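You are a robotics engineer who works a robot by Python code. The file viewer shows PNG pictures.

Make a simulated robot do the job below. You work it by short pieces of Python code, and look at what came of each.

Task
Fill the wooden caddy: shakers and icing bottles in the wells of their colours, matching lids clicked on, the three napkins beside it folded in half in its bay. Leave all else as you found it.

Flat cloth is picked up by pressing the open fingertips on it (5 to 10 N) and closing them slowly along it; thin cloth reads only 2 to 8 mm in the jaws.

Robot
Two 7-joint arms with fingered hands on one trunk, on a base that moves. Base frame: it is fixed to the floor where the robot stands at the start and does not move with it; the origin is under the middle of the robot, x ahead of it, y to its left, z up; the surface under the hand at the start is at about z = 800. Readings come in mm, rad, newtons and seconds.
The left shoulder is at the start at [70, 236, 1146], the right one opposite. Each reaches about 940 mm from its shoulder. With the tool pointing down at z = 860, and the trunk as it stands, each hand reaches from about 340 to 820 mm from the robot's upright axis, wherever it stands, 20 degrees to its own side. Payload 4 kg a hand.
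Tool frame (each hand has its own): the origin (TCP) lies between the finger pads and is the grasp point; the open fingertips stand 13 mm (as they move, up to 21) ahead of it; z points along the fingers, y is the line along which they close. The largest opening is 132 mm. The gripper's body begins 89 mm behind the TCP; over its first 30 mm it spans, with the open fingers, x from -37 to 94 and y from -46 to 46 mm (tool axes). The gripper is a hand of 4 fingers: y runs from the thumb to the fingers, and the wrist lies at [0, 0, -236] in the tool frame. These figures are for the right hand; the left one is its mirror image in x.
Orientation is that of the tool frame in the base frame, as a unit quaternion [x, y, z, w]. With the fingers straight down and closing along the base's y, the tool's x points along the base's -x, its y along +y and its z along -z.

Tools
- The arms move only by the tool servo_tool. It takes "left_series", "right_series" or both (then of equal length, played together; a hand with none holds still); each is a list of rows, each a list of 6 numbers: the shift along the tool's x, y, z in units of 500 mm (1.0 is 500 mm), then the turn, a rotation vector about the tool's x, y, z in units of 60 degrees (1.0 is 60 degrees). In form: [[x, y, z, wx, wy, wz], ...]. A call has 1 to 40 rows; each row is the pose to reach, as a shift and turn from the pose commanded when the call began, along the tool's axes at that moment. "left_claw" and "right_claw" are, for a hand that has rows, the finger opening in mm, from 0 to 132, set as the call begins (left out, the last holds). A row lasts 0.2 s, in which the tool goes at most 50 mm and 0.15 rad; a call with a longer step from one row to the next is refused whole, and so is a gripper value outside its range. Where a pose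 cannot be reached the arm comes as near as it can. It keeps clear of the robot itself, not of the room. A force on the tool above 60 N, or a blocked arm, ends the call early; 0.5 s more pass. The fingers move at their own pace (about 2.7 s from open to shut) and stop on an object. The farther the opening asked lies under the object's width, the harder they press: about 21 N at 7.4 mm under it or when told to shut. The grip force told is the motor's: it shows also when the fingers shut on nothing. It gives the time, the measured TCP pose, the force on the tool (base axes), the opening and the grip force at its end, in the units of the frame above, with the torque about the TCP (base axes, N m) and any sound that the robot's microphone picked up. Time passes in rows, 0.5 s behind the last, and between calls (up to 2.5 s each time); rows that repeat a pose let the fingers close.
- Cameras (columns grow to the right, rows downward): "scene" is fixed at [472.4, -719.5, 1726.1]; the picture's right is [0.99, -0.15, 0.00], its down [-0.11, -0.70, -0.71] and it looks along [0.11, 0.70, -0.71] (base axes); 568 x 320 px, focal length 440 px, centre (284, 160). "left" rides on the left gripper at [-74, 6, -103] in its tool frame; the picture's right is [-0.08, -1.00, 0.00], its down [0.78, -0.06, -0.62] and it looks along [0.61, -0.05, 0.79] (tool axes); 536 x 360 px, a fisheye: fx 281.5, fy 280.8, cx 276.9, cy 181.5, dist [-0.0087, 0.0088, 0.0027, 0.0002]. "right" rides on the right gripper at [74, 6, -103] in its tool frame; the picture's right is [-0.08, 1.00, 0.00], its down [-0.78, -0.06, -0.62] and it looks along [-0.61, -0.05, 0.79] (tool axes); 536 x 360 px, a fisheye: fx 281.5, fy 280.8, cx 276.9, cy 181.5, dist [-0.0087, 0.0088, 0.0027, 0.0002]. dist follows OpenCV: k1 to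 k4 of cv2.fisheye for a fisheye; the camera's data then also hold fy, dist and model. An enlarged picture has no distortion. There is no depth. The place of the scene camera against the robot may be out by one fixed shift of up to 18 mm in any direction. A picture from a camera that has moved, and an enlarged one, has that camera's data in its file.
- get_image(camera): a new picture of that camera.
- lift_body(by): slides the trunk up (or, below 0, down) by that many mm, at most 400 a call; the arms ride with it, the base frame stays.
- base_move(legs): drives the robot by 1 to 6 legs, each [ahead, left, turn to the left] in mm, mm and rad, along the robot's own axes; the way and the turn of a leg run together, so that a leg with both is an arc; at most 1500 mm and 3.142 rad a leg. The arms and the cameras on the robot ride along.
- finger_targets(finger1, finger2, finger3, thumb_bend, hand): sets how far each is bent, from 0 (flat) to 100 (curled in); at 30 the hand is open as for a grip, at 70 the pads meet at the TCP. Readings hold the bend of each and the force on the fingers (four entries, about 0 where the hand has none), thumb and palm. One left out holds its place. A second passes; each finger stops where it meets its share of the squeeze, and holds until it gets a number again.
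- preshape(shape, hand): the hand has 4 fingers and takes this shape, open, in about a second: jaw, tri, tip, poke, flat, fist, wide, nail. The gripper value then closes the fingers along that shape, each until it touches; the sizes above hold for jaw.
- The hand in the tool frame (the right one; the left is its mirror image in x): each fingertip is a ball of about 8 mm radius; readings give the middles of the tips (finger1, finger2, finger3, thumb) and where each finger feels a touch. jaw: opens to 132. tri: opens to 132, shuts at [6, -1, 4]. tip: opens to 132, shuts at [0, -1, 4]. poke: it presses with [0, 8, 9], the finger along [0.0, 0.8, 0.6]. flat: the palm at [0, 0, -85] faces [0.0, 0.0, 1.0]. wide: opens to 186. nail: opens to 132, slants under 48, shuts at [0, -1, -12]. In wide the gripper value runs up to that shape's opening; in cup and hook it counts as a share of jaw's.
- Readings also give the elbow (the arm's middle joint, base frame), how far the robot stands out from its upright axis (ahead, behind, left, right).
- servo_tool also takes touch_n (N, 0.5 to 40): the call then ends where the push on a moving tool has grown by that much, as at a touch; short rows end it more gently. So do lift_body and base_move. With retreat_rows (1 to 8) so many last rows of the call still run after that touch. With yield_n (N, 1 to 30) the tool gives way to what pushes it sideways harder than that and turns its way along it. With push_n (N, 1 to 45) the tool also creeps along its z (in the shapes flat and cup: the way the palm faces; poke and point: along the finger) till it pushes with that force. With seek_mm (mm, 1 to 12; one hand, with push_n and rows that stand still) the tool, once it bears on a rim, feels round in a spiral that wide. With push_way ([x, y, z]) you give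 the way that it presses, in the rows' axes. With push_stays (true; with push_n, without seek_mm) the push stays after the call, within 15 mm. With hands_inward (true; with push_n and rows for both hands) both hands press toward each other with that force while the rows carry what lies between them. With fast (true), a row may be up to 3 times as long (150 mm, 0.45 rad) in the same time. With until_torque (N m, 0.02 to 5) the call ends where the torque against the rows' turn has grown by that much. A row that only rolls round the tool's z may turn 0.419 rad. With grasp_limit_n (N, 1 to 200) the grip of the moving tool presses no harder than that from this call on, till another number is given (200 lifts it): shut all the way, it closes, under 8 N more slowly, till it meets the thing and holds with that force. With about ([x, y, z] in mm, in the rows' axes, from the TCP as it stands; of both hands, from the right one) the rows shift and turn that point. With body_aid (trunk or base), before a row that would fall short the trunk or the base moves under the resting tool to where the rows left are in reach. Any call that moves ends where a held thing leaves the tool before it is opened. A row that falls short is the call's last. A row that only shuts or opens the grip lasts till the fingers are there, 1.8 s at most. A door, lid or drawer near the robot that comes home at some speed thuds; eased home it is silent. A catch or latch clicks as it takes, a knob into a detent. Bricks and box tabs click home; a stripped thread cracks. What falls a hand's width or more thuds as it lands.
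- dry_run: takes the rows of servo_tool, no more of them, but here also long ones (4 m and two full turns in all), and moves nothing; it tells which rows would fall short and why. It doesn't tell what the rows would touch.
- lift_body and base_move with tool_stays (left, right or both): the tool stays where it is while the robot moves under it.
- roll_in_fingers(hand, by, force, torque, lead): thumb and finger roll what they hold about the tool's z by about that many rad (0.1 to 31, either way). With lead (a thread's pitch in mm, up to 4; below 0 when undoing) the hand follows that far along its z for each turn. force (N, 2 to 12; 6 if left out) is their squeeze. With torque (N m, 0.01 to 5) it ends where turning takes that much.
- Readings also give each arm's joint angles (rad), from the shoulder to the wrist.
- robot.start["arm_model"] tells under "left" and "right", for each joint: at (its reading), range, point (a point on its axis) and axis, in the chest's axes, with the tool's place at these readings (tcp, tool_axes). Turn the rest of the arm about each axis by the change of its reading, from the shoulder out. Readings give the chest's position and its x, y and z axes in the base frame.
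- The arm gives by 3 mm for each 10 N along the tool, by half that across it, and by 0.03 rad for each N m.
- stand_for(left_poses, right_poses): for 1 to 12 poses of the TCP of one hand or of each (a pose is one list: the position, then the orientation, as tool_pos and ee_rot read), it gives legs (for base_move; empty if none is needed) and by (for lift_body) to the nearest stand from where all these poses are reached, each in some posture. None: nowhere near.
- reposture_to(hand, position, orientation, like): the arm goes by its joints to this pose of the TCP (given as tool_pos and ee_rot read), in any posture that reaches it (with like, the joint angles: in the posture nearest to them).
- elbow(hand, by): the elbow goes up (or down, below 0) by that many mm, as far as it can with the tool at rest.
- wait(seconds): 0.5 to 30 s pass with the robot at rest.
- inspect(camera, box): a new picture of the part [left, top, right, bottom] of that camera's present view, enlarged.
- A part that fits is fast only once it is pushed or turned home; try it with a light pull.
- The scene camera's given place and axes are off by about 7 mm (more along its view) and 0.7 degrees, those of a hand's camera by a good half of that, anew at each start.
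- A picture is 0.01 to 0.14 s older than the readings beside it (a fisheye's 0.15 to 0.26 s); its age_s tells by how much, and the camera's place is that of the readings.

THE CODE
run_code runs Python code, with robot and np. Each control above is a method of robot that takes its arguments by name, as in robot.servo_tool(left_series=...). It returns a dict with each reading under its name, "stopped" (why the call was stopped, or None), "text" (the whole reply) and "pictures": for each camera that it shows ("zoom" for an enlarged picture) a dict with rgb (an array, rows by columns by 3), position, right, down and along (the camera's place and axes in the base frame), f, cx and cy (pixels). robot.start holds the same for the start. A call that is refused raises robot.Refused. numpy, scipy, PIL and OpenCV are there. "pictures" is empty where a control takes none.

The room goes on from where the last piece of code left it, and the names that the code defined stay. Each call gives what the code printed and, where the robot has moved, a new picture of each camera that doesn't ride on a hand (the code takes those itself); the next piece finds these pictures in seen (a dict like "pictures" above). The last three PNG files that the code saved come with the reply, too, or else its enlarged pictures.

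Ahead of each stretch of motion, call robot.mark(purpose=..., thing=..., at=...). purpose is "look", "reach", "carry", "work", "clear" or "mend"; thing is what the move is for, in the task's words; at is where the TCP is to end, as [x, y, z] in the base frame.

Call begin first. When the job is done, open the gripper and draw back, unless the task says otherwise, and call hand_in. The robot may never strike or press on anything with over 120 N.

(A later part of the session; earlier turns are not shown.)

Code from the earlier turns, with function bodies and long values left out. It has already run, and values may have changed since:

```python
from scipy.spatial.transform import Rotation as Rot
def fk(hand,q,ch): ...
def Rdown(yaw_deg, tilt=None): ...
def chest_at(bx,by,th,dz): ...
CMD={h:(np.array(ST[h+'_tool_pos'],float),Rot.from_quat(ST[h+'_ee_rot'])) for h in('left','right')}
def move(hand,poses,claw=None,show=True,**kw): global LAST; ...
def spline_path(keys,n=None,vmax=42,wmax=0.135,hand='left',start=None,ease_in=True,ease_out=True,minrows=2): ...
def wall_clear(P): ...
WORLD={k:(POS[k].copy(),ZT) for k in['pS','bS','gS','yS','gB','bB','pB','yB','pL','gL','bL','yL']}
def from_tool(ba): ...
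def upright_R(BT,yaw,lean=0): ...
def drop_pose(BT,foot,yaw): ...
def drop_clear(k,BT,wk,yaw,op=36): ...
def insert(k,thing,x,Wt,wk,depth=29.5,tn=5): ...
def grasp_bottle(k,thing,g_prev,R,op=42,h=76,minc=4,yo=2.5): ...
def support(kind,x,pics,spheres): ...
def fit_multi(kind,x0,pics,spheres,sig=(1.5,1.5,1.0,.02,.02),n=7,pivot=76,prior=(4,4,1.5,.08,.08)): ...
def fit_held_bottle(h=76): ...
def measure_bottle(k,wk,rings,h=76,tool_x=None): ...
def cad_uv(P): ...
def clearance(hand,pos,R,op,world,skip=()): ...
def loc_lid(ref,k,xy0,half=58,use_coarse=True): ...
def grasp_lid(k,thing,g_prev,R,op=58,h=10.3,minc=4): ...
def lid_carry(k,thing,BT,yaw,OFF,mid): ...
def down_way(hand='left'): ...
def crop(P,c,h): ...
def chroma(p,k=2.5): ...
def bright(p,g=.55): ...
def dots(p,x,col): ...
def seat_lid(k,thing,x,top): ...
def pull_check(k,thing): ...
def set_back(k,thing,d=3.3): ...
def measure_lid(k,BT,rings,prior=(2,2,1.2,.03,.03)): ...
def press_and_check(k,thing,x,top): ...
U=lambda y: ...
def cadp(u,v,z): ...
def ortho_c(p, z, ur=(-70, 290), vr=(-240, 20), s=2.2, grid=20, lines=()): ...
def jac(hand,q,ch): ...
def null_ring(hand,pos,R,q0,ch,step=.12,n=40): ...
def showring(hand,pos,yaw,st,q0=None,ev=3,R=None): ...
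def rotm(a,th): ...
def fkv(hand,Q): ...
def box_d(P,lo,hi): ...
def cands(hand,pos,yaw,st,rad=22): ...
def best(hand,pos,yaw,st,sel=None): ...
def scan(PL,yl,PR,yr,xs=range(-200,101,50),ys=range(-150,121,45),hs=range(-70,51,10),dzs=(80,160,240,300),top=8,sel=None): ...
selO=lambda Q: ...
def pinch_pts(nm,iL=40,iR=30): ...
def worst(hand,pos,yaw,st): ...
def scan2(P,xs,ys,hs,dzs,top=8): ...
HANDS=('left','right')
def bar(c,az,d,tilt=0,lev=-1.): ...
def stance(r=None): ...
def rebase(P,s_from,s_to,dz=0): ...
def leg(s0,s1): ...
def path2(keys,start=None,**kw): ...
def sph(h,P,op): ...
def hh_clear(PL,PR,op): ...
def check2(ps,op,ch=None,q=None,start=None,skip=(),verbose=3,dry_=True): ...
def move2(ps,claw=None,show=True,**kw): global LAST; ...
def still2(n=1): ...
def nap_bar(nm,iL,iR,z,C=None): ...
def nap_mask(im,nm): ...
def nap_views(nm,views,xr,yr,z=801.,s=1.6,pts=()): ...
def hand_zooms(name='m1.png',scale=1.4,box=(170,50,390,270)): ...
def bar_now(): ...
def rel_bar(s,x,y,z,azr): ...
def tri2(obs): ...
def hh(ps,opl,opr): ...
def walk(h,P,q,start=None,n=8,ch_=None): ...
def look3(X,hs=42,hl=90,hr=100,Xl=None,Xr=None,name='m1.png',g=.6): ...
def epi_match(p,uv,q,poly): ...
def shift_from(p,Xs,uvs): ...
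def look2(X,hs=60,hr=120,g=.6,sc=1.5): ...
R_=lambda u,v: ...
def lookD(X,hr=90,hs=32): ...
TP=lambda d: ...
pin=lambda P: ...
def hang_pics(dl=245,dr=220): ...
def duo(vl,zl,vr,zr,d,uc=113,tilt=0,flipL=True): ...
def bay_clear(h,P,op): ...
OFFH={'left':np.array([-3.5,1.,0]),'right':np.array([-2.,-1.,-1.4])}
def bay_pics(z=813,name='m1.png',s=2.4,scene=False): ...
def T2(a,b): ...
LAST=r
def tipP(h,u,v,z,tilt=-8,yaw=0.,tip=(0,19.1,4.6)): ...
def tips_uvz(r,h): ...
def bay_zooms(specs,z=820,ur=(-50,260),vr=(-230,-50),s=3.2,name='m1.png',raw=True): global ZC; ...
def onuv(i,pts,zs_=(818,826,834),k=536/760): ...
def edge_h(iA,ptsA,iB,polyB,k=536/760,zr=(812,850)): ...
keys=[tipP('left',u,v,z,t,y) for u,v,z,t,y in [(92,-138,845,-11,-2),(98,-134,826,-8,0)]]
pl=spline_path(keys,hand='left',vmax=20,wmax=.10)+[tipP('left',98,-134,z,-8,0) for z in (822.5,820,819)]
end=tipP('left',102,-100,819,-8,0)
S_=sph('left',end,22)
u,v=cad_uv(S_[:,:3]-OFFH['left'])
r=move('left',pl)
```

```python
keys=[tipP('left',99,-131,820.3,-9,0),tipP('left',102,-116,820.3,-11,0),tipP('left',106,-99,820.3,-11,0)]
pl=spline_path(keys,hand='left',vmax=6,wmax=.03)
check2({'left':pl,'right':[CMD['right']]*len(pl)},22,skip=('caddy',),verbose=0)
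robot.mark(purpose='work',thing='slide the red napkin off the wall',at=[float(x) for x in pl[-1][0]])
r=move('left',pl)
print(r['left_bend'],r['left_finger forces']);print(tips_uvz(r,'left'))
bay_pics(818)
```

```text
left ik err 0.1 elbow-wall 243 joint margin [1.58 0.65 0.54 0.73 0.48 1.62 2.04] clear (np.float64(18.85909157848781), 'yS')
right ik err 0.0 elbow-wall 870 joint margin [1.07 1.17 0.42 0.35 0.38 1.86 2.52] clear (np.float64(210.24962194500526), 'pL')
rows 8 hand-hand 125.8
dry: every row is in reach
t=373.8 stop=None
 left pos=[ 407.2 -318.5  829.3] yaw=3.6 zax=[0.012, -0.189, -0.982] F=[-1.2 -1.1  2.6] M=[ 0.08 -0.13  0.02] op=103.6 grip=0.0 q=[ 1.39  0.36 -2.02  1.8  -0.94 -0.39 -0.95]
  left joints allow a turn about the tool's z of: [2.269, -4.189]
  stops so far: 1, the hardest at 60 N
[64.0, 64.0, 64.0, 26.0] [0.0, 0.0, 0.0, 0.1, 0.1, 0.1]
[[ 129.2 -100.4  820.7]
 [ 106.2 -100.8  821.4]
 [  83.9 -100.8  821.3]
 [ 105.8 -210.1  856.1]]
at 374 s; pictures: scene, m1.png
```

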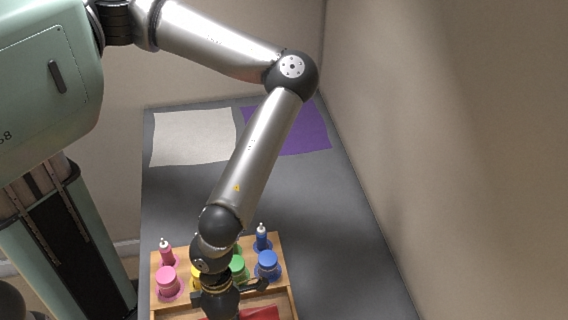

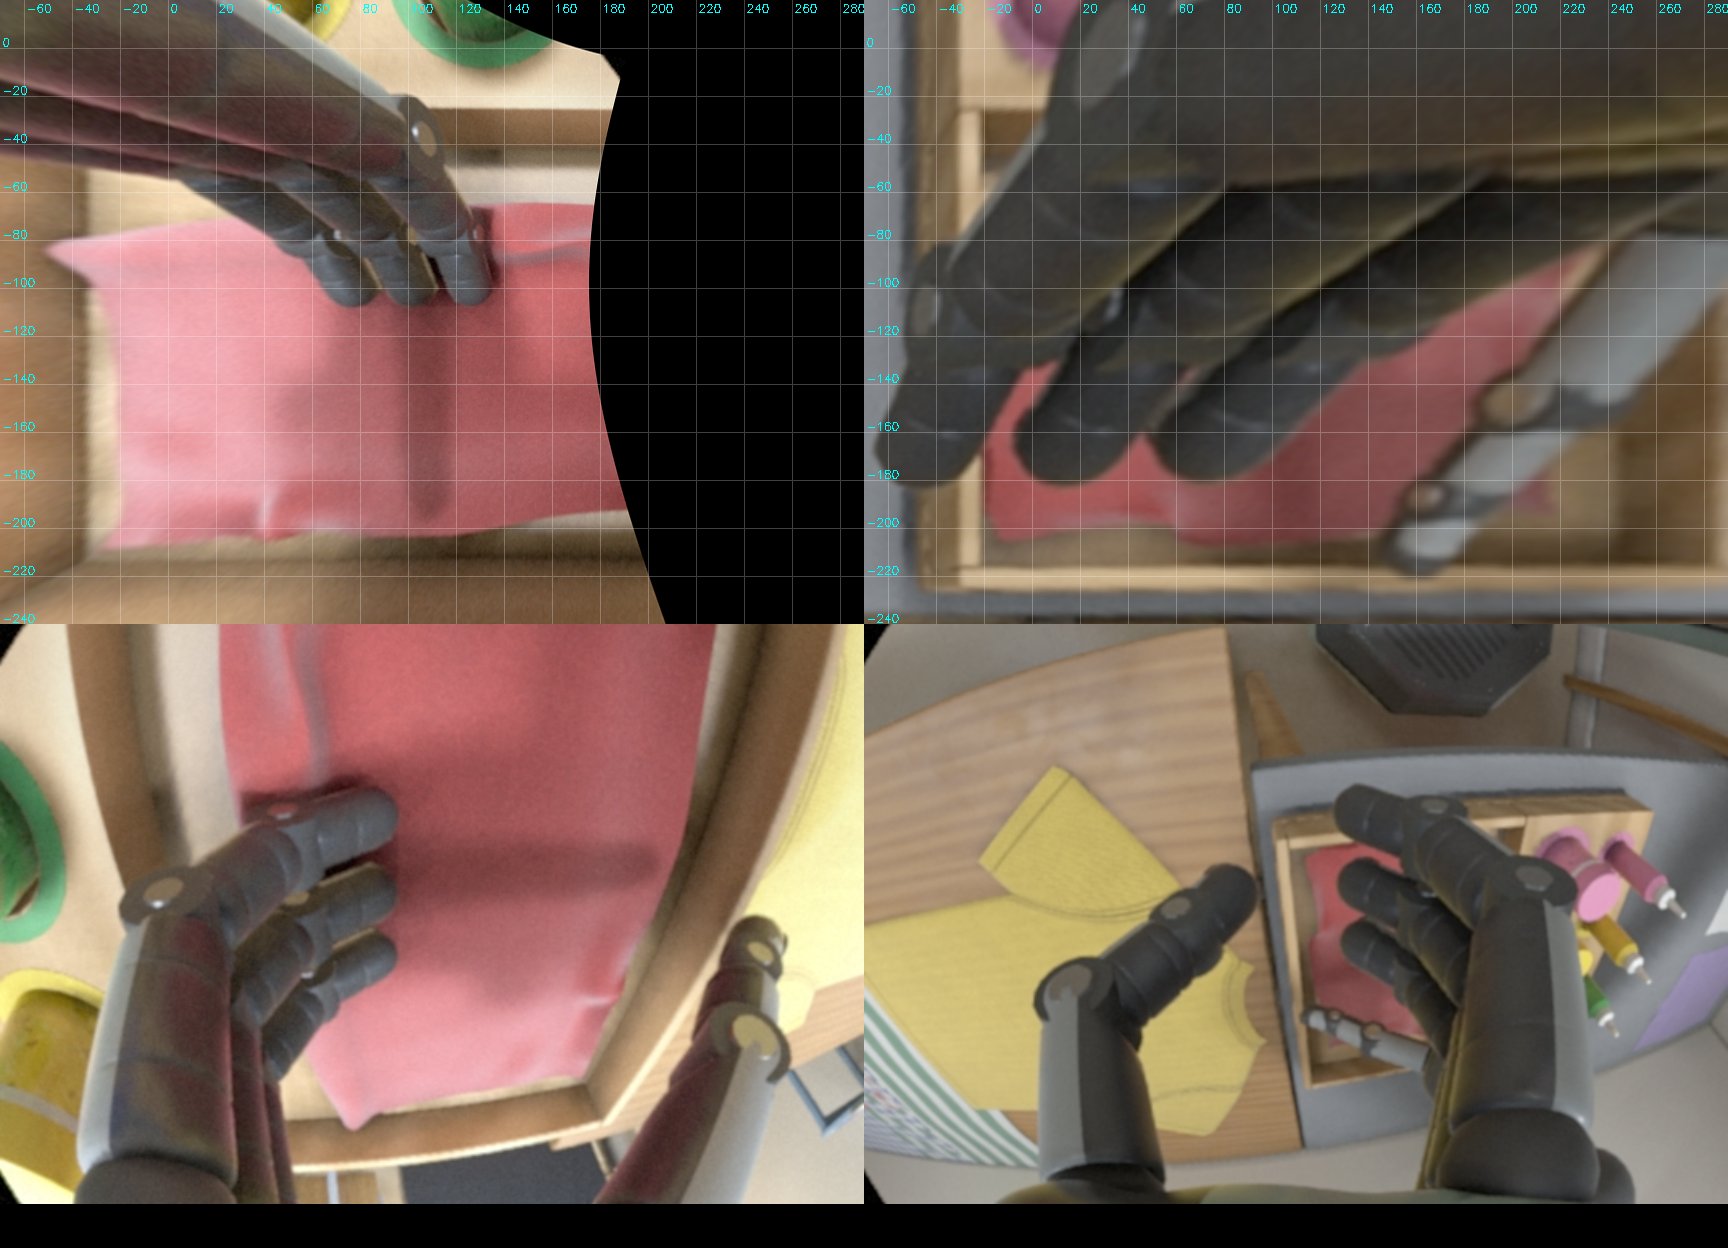

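```python
S_WH=np.array([25.,-135.,50.])
keys=[tipP('left',106,-101,838,-11,0),tipP('left',135,-108,885,-8,4),tipP('left',185,-112,935,-4,12)]
pl=spline_path(keys,hand='left',vmax=30,wmax=.10)
prr=spline_path([(cadp(-45,-195,998)+OFFH['right'],Rot.from_rotvec(np.array([1,0,0.06])*np.radians(4))*Rdown(0))],n=len(pl),hand='right')
ps={'left':pl,'right':prr};check2(ps,60,skip=('caddy',),verbose=0)
robot.mark(purpose='clear',thing='red napkin',at=[float(x) for x in pl[-1][0]])
r=move2(ps)
bay_pics(817)
```

```text
left ik err 0.3 elbow-wall 227 joint margin [1.36 0.76 0.56 0.7  0.26 1.63 2.06] clear (np.float64(19.48034617261021), 'yL')
right ik err 0.1 elbow-wall 797 joint margin [1.07 0.96 0.43 0.34 0.36 1.86 2.25] clear (np.float64(163.15090699779265), 'pL')
rows 7 hand-hand 120.2
dry: every row is in reach
t=376.2 stop=None
 left pos=[ 491.3 -326.4  940.6] yaw=15.4 zax=[0.016, -0.071, -0.997] F=[-1.4 -0.3  0.7] M=[ 0.05 -0.24  0.01] op=104.0 grip=0.0 q=[ 1.61  0.43 -1.9   1.74 -1.2  -0.07 -0.8 ]
 right pos=[ 262.3 -408.4  996.5] yaw=0.3 zax=[-0.0, 0.076, -0.997] F=[-0.4 -0.1  0.3] M=[ 0.   -0.04  0.02] op=22.4 grip=0.1 q=[ 1.9   0.57 -2.08  2.16 -1.1   0.1   0.76]
  left joints allow a turn about the tool's z of: [2.443, -3.84]
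  right joints allow a turn about the tool's z of: [2.269, -3.84]
  stops so far: 1, the hardest at 60 N
at 376 s; pictures: scene, m1.png
```

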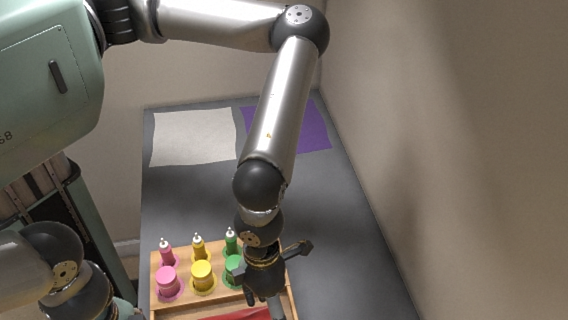

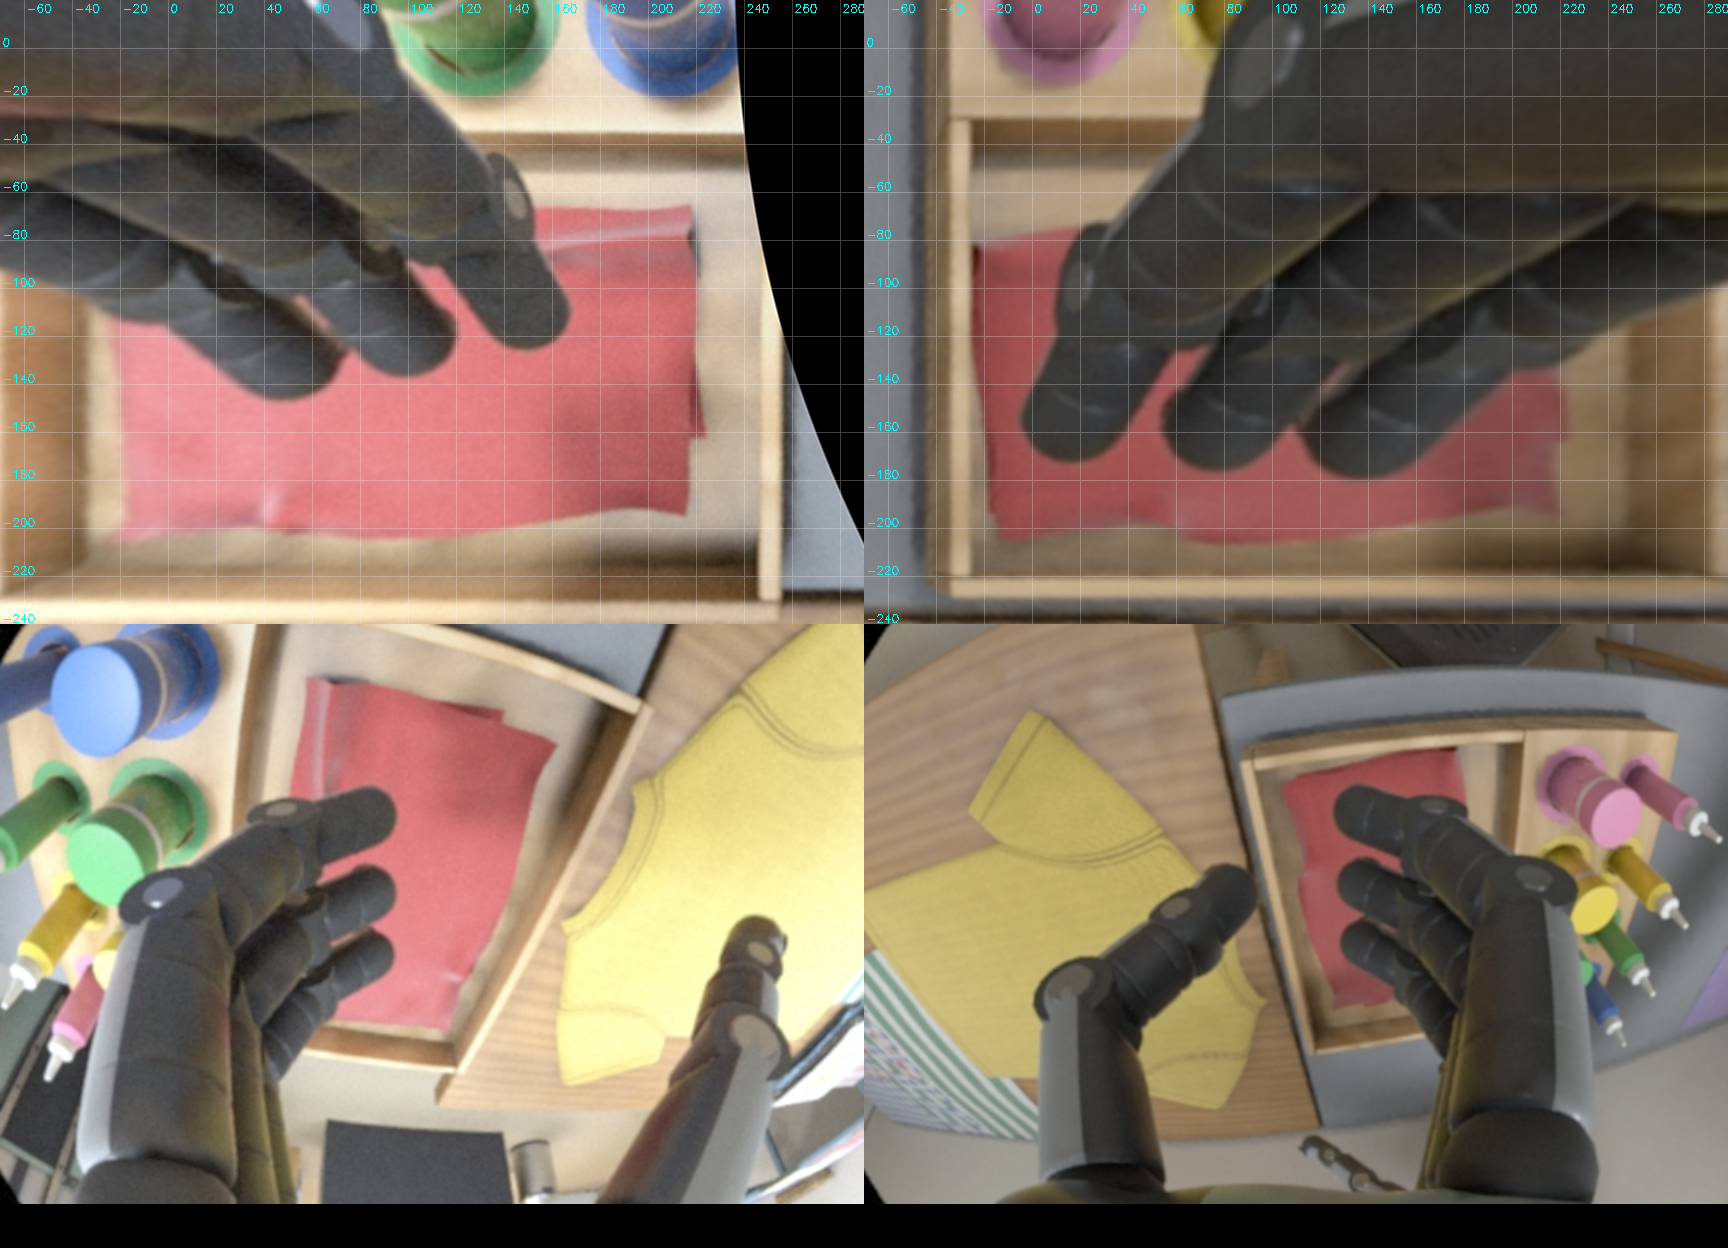

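```python
bay_zooms([('left',(175,10,255,90)),('left',(270,20,360,110)),('right',(255,65,385,195)),('right',(255,180,345,270))]);
for q in ZC: print(np.round(cad_uv(q['position'])).ravel(),q['position'][2].round())
```

```text
[ 258. -105.] 1038.0
[ 258. -105.] 1038.0
[-121. -191.] 1105.0
[-121. -191.] 1105.0
at 376 s; pictures: m1.png
```

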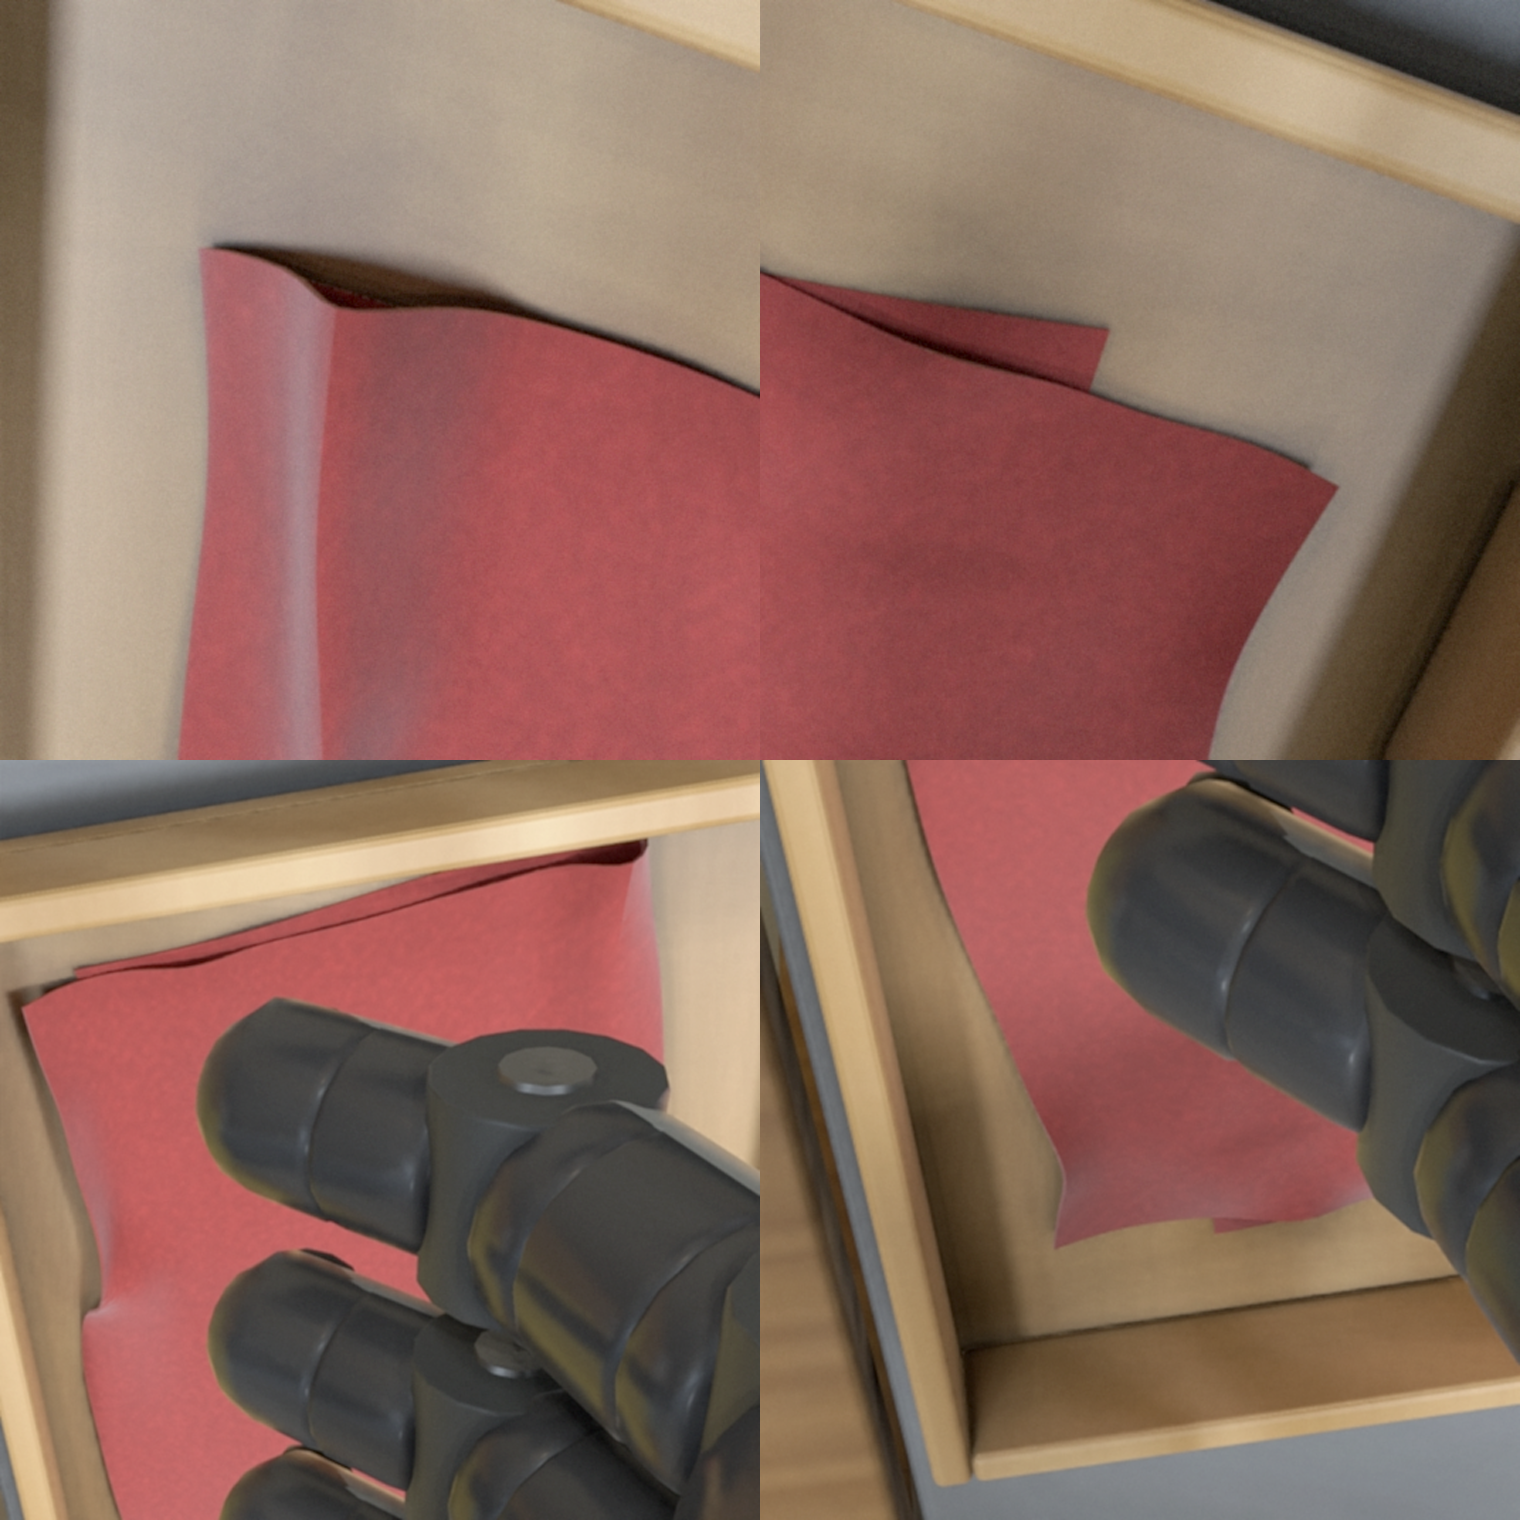

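```python
keys=[tipP('left',176,-176,868,-11,6),tipP('left',172,-187,826,-13,5)]
pl=spline_path(keys,hand='left',vmax=28,wmax=.10)+[tipP('left',172,-187,z,-13,5) for z in (822,819.8,818.8)]
check2({'left':pl,'right':[CMD['right']]*len(pl)},22,skip=('caddy',),verbose=0)
robot.mark(purpose='mend',thing='overhanging top half of the red napkin',at=[float(x) for x in pl[-1][0]])
r=move('left',pl)
print(r['left_bend']);print(tips_uvz(r,'left'))
bay_pics(816)
```

```text
left ik err 0.2 elbow-wall 229 joint margin [1.37 0.66 0.57 0.83 0.28 1.8  1.92] clear (np.float64(82.06054181583856), 'bL')
right ik err 0.0 elbow-wall 796 joint margin [1.08 0.96 0.49 0.37 0.36 1.9  2.25] clear (np.float64(177.15506018073472), 'pL')
rows 10 hand-hand 121.1
dry: every row is in reach
t=378.3 stop=None
 left pos=[ 479.1 -401.7  829.3] yaw=8.4 zax=[0.03, -0.219, -0.975] F=[-1.8  0.7  5.5] M=[ 0.12 -0.14  0.04] op=103.6 grip=0.0 q=[ 1.41  0.26 -2.    1.44 -0.88 -0.21 -1.07]
  left joints allow a turn about the tool's z of: [2.269, -6.283]
  stops so far: 1, the hardest at 60 N
[64.0, 64.0, 64.0, 27.0]
[[ 194.3 -184.9  820.3]
 [ 171.  -188.5  820.7]
 [ 148.3 -189.6  820.2]
 [ 180.3 -296.4  859.1]]
at 378 s; pictures: scene, m1.png
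```

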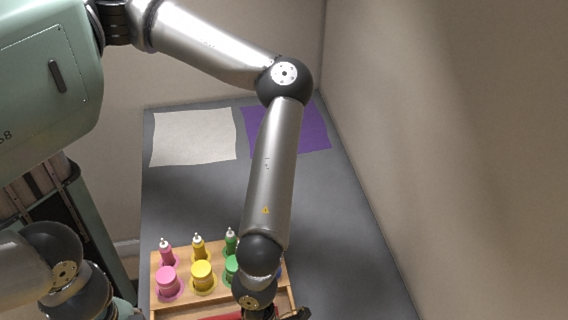

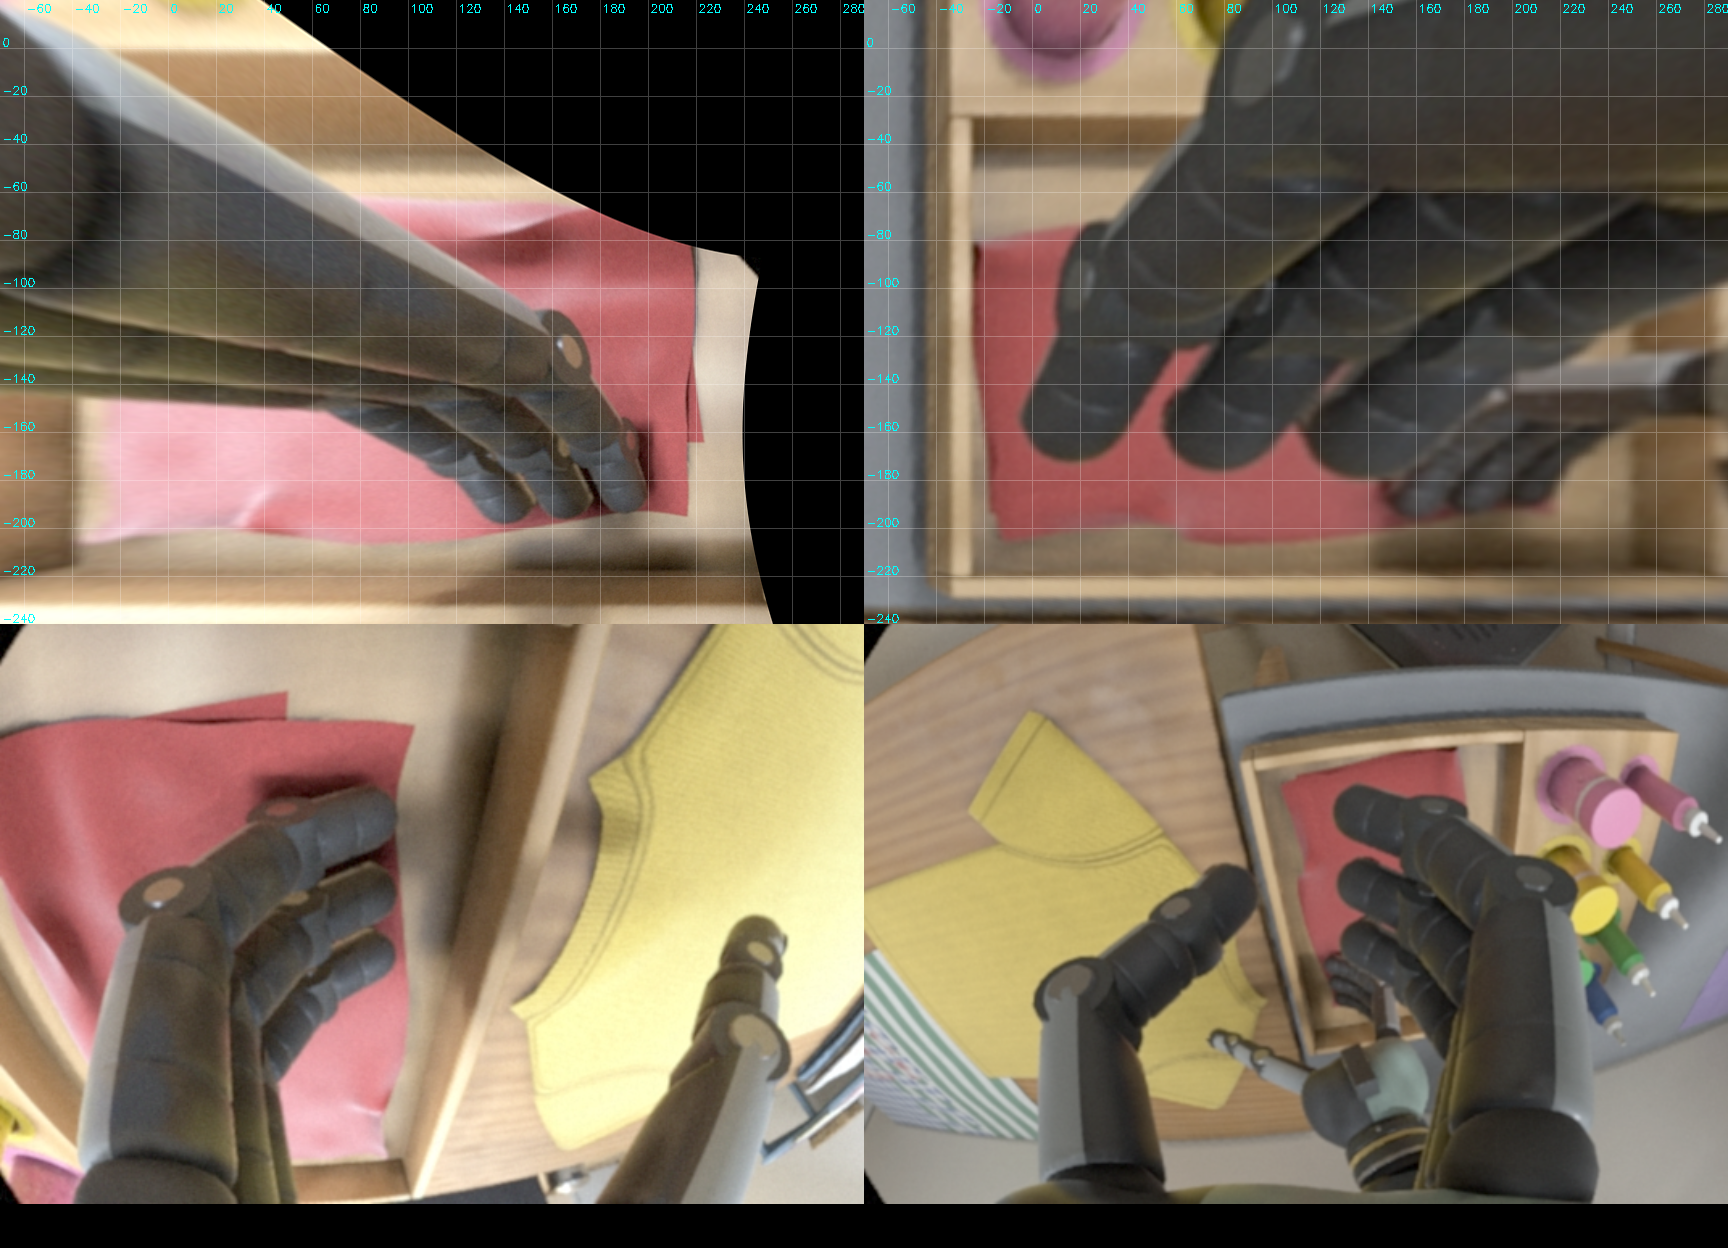

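```python
keys=[tipP('left',172,-184,819.7,-12,5),tipP('left',173,-174,819.7,-11,7),tipP('left',174,-164,819.7,-10,9)]
pl=spline_path(keys,hand='left',vmax=5,wmax=.03)
robot.mark(purpose='work',thing='even the halves of the red napkin',at=[float(x) for x in pl[-1][0]])
r=move('left',pl)
print(r['left_bend']);print(tips_uvz(r,'left'))
bay_pics(816)
```

```text
t=380.0 stop=None
 left pos=[ 480.7 -379.   828.2] yaw=12.2 zax=[0.035, -0.173, -0.984] F=[-1.5 -1.6  3.4] M=[ 0.17 -0.2   0.03] op=101.6 grip=0.1 q=[ 1.41  0.29 -1.99  1.47 -0.94 -0.21 -0.99]
  left joints allow a turn about the tool's z of: [2.269, -4.363]
  stops so far: 1, the hardest at 60 N
[64.0, 64.0, 64.0, 23.0]
[[ 196.4 -161.7  819.9]
 [ 172.9 -165.7  820.4]
 [ 150.7 -168.8  819.4]
 [ 189.5 -274.1  853.2]]
at 380 s; pictures: scene, m1.png
```

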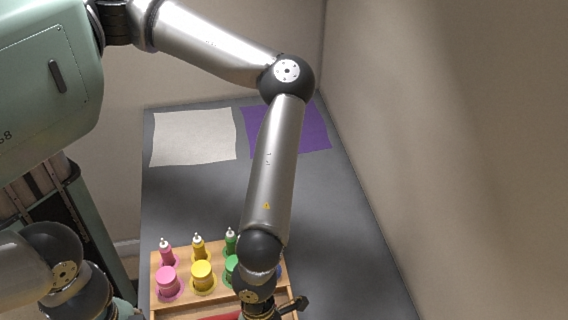

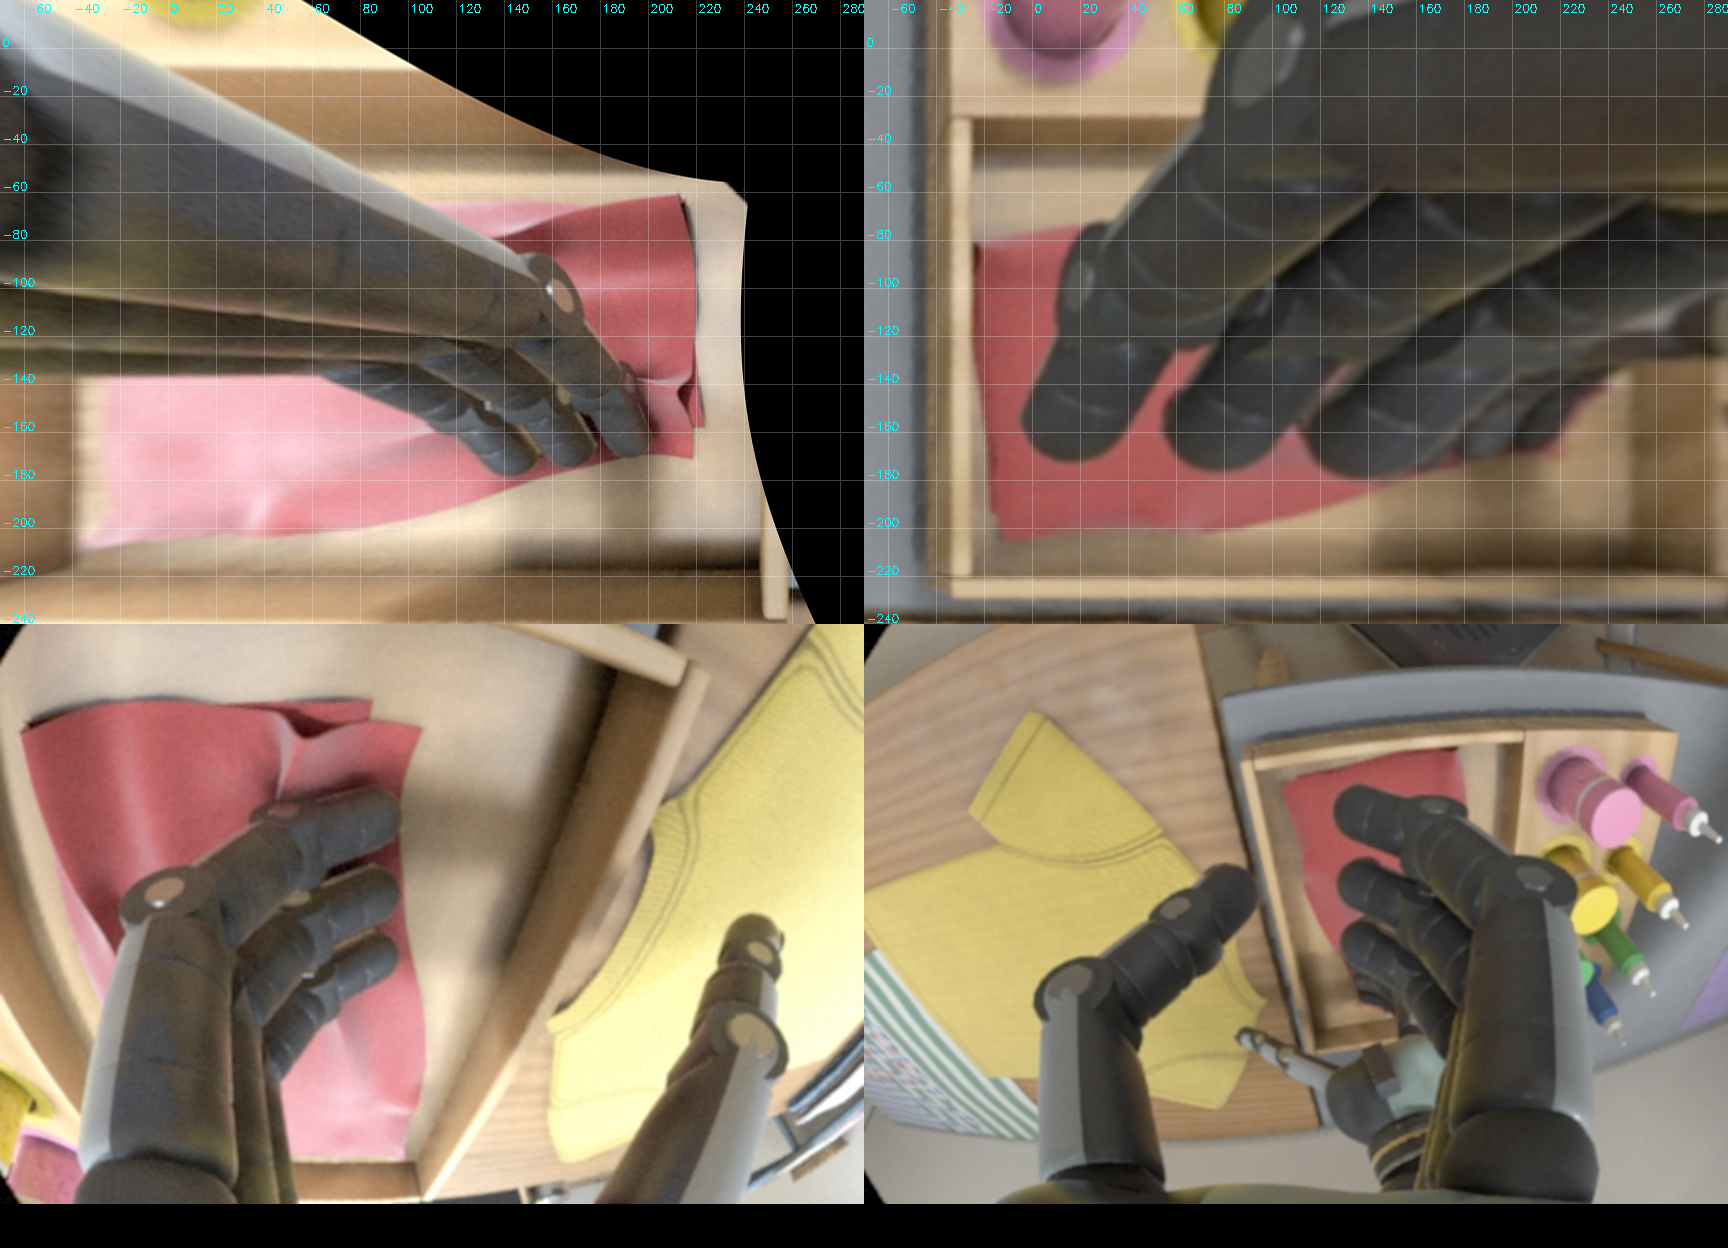

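```python
pl=[tipP('left',174,-161,819.7,-10,9),tipP('left',174,-159,819.7,-10,9),tipP('left',174,-159,823,-10,9)]
pl+=spline_path([tipP('left',175,-161,845,-9,10),tipP('left',190,-140,935,-3,16)],hand='left',start=pl[-1],vmax=28,wmax=.1)
robot.mark(purpose='clear',thing='red napkin',at=[float(x) for x in pl[-1][0]])
r=move('left',pl)
bay_pics(816)
```

```text
t=382.3 stop=None
 left pos=[ 498.8 -354.3  940.2] yaw=19.4 zax=[0.012, -0.049, -0.999] F=[-1.1 -0.8  0.6] M=[ 0.1  -0.19  0.  ] op=102.3 grip=0.1 q=[ 1.59  0.35 -1.87  1.59 -1.24 -0.03 -0.8 ]
  left joints allow a turn about the tool's z of: [2.443, -3.84]
  stops so far: 1, the hardest at 60 N
at 382 s; pictures: scene, m1.png
```

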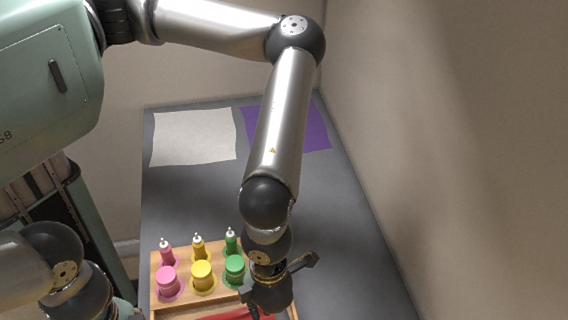

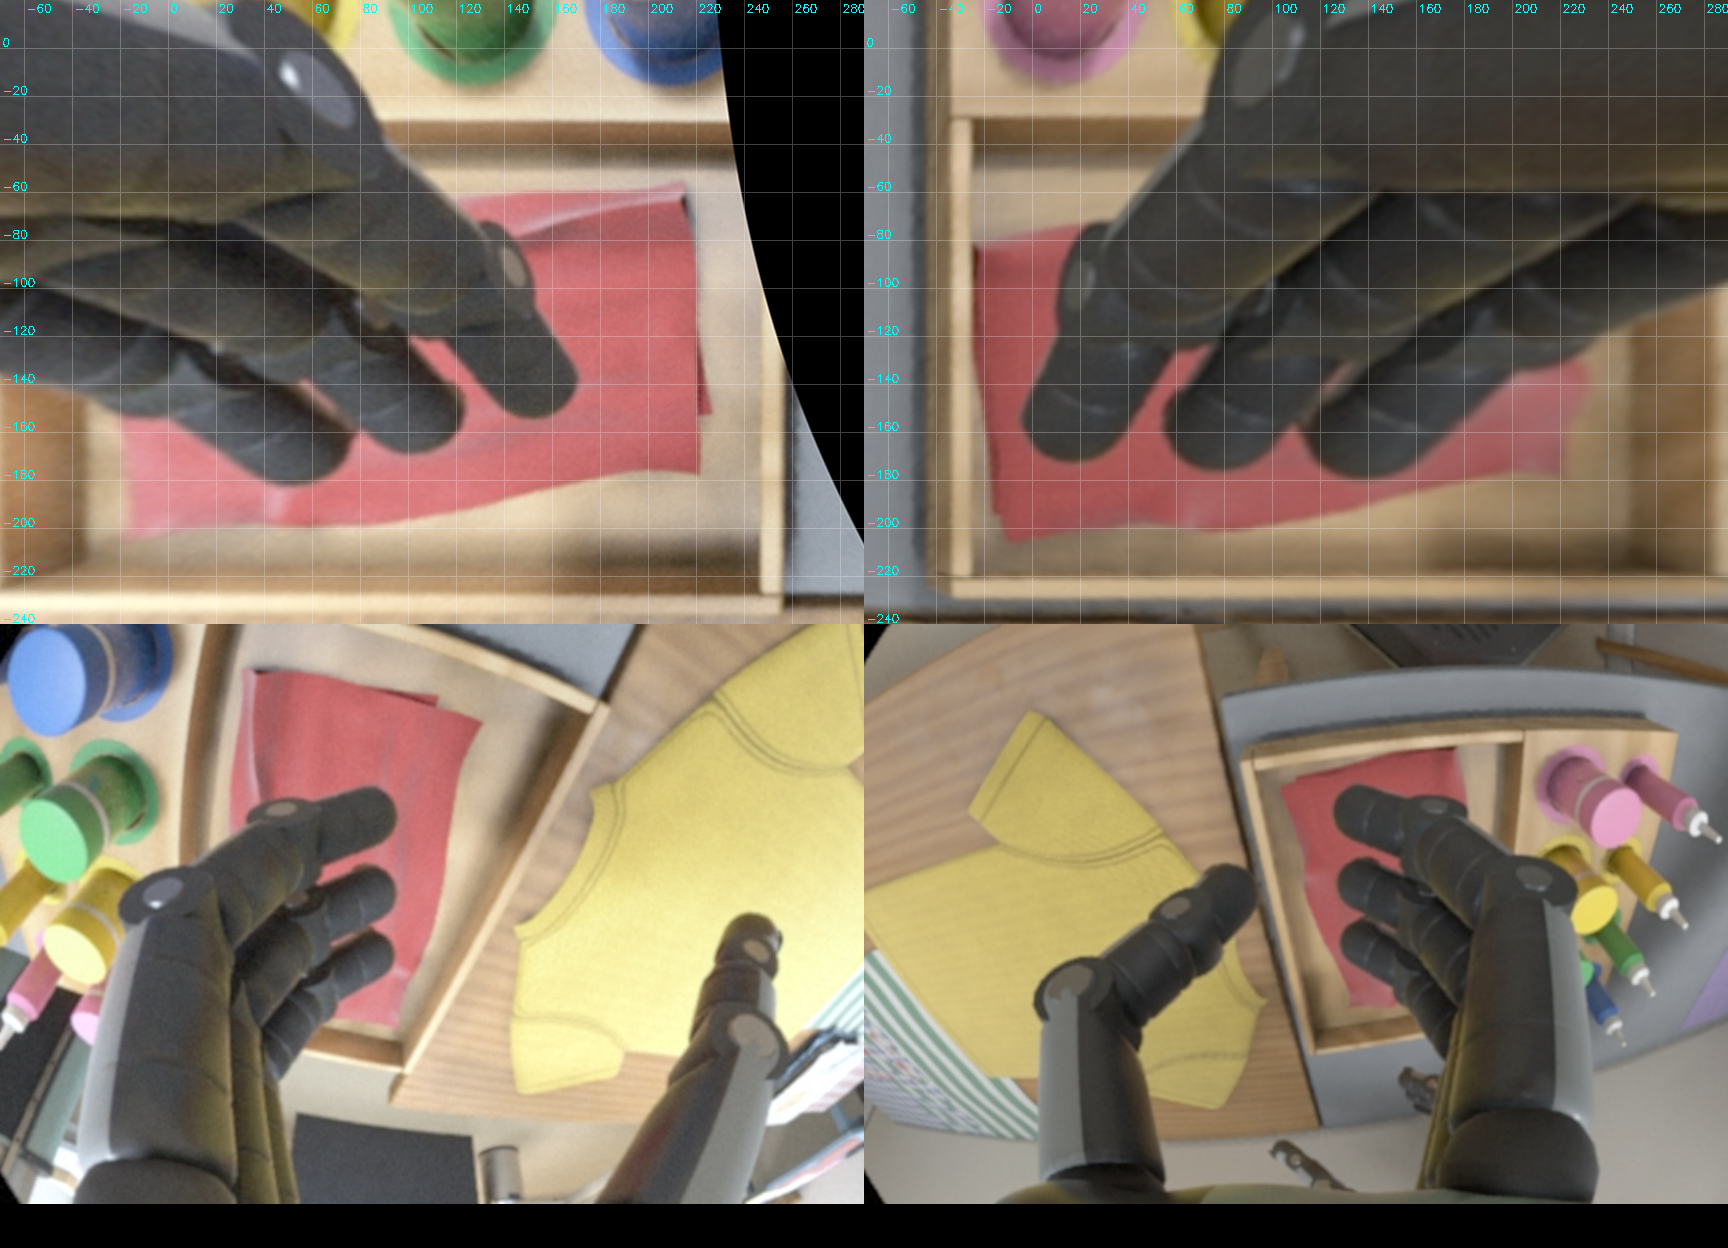

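```python
LEV=-0.1
cW,azW,dW=nap_bar('white',45,25,823);print(cW,azW,dW)
ready=bar([330,268,1005],azW,dW,lev=LEV)
s0=stance();rb=rebase(ready,S_WH,s0)
print({h:(rb[h][0].round(),) for h in HANDS})
mid={'left':((CMD['left'][0]+rb['left'][0])/2+[10,0,25],Rdown(97)),'right':(CMD['right'][0]*.65+rb['right'][0]*.35,Rdown(-2))}
ps=path2([mid,rb],vmax=40,wmax=.145)
qs=check2(ps,56,verbose=4)
dz0=LAST['chest position'][2]-1145.7;print(dz0)
# base turn sweep
def sweep(P,s0,s1,qs,op,dz,n=12):
    L=leg(s0,s1);out=[]
    for t in np.linspace(0,1,n):
        D=L[2]*t;V=np.eye(2) if abs(D)<1e-6 else np.array([[np.sin(D),-(1-np.cos(D))],[1-np.cos(D),np.sin(D)]])/D
        a=np.radians(s0[2]);w=np.array([[np.cos(a),-np.sin(a)],[np.sin(a),np.cos(a)]])@(V@(np.array(L[:2])*t));s=np.array([s0[0]+w[0],s0[1]+w[1],s0[2]+np.degrees(D)])
        Q=rebase(P,s0,s);ch=chest_at(*s,dz)
        out.append((s.round().tolist(),[(round(float(c[0])),c[1]) for c in [clearance(h,*Q[h],op,WORLD) for h in HANDS]],[round(float(wall_clear(fk(h,qs[h],ch)[2][3])[0])) for h in HANDS]))
    for o in out: print(o)
    return L
L=sweep(rb,s0,S_WH,qs,56,dz0,n=7);print(L)
chW=chest_at(*S_WH,dz0)
dn=path2([bar([337,318,880],azW,dW,lev=LEV),bar([cW[0],cW[1],835],azW,dW,lev=LEV),bar([cW[0],cW[1],815],azW,dW,lev=LEV)],start=ready,vmax=35)
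q2=check2(dn,56,ch=chW,q=qs,start=ready,verbose=2,dry_=False)
```

```text
[339.62 325.5  823.  ] 90.68477750700914 181.0179276466125
{'left': (array([ 526., -372., 1005.]),), 'right': (array([ 345., -360., 1005.]),)}
   left 1 [ 500. -354.  945.] [ 1.58  0.34 -1.86  1.56 -1.25 -0.02 -0.74] 0 [ 576.  -82. 1337.]
   left 5 [ 513. -358.  975.] [ 1.59  0.35 -1.77  1.51 -1.37  0.   -0.23] 0 [ 576.  -82. 1342.]
   left 9 [ 521. -362.  995.] [ 1.59  0.33 -1.7   1.45 -1.45  0.02  0.27] 0 [ 574.  -85. 1343.]
   left 13 [ 524. -365. 1001.] [ 1.61  0.32 -1.71  1.43 -1.45  0.05  0.81] 0 [ 572.  -89. 1349.]
   left 17 [ 526. -369. 1004.] [ 1.61  0.31 -1.72  1.41 -1.45  0.06  1.36] 0 [ 570.  -91. 1351.]
   left 21 [ 526. -372. 1005.] [ 1.61  0.31 -1.72  1.4  -1.45  0.06  1.8 ] 0 [ 569.  -94. 1352.]
left ik err 0.0 elbow-wall 239 joint margin [1.35 0.71 0.71 0.95 0.02 1.94 1.21] clear (np.float64(85.95443120818156), 'caddy')
   right 1 [ 265. -406.  997.] [ 1.89  0.55 -2.08  2.14 -1.1   0.1   0.77] 0 [  49. -571. 1424.]
   right 5 [ 282. -397.  999.] [ 1.89  0.47 -2.06  2.12 -1.12  0.09  0.85] 0 [  75. -560. 1427.]
   right 9 [ 298. -387. 1000.] [ 1.88  0.4  -2.04  2.09 -1.14  0.09  0.91] 0 [  97. -549. 1429.]
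   right 13 [ 315. -377. 1002.] [ 1.88  0.35 -2.02  2.04 -1.14  0.11  0.93] 0 [ 113. -541. 1429.]
   right 17 [ 332. -367. 1004.] [ 1.87  0.3  -2.    1.99 -1.14  0.12  0.95] 0 [ 128. -531. 1429.]
   right 21 [ 345. -360. 1005.] [ 1.86  0.26 -1.99  1.95 -1.15  0.14  0.96] 0 [ 140. -523. 1428.]
right ik err 0.0 elbow-wall 699 joint margin [1.08 0.66 0.49 0.37 0.32 1.87 2.04] clear (np.float64(133.64815753181588), 'pL')
rows 21 hand-hand 22.9
dry: every row is in reach
195.29999999999995
([58.0, -30.0, -44.0], [(149, 'bL'), (134, 'pL')], [247, 702])
([40.0, -41.0, -29.0], [(105, 'bL'), (99, 'gL')], [258, 586])
([27.0, -57.0, -13.0], [(104, 'bB'), (61, 'gB')], [304, 481])
([18.0, -75.0, 3.0], [(154, 'bB'), (65, 'bB')], [246, 394])
([15.0, -96.0, 19.0], [(199, 'wall'), (133, 'bB')], [164, 332])
([17.0, -116.0, 34.0], [(166, 'wall'), (224, 'gB')], [114, 300])
([25.0, -135.0, 50.0], [(75, 'wall'), (256, 'wall')], [98, 299])
[-42.25021905718167, -115.7763689810076, 1.648664625997165]
   left 1 [330. 366. 992.] [ 1.6   0.32 -1.73  1.38 -1.42  0.05  1.77] 0 [  50.  381. 1345.]
   left 3 [333. 391. 938.] [ 1.52  0.29 -1.79  1.23 -1.33  0.03  1.66] 0 [  58.  376. 1317.]
   left 5 [336. 408. 880.] [ 1.44  0.23 -1.85  1.05 -1.23  0.04  1.56] 0 [  72.  363. 1286.]
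   left 7 [339. 416. 827.] [ 1.35  0.16 -1.91  0.87 -1.14  0.06  1.47] 0 [  89.  344. 1255.]
   left 8 [339. 416. 815.] [ 1.33  0.14 -1.92  0.83 -1.13  0.07  1.46] 0 [  92.  339. 1247.]
left ik err 0.3 elbow-wall 96 joint margin [1.37 0.54 0.65 0.79 0.04 1.94 1.23] clear (np.float64(18.005712415747325), 'wall')
   right 1 [332. 185. 992.] [ 1.84  0.23 -2.01  1.91 -1.13  0.13  0.94] 0 [ 507.   -8. 1420.]
   right 3 [335. 210. 938.] [ 1.73  0.15 -2.07  1.75 -1.07  0.08  0.86] 0 [ 494.   15. 1383.]
   right 5 [338. 227. 880.] [ 1.62  0.09 -2.14  1.59 -1.01  0.05  0.79] 0 [ 479.   32. 1343.]
   right 7 [341. 235. 827.] [ 1.52  0.04 -2.2   1.44 -0.94  0.03  0.72] 0 [ 465.   41. 1306.]
   right 8 [341. 235. 815.] [ 1.5   0.03 -2.21  1.42 -0.93  0.02  0.71] 0 [ 462.   43. 1297.]
right ik err 0.3 elbow-wall 304 joint margin [1.13 0.43 0.36 0.6  0.33 1.88 2.06] clear (np.float64(199.1707931182877), 'wall')
rows 8 hand-hand 22.9
at 382 s; pictures: scene
```

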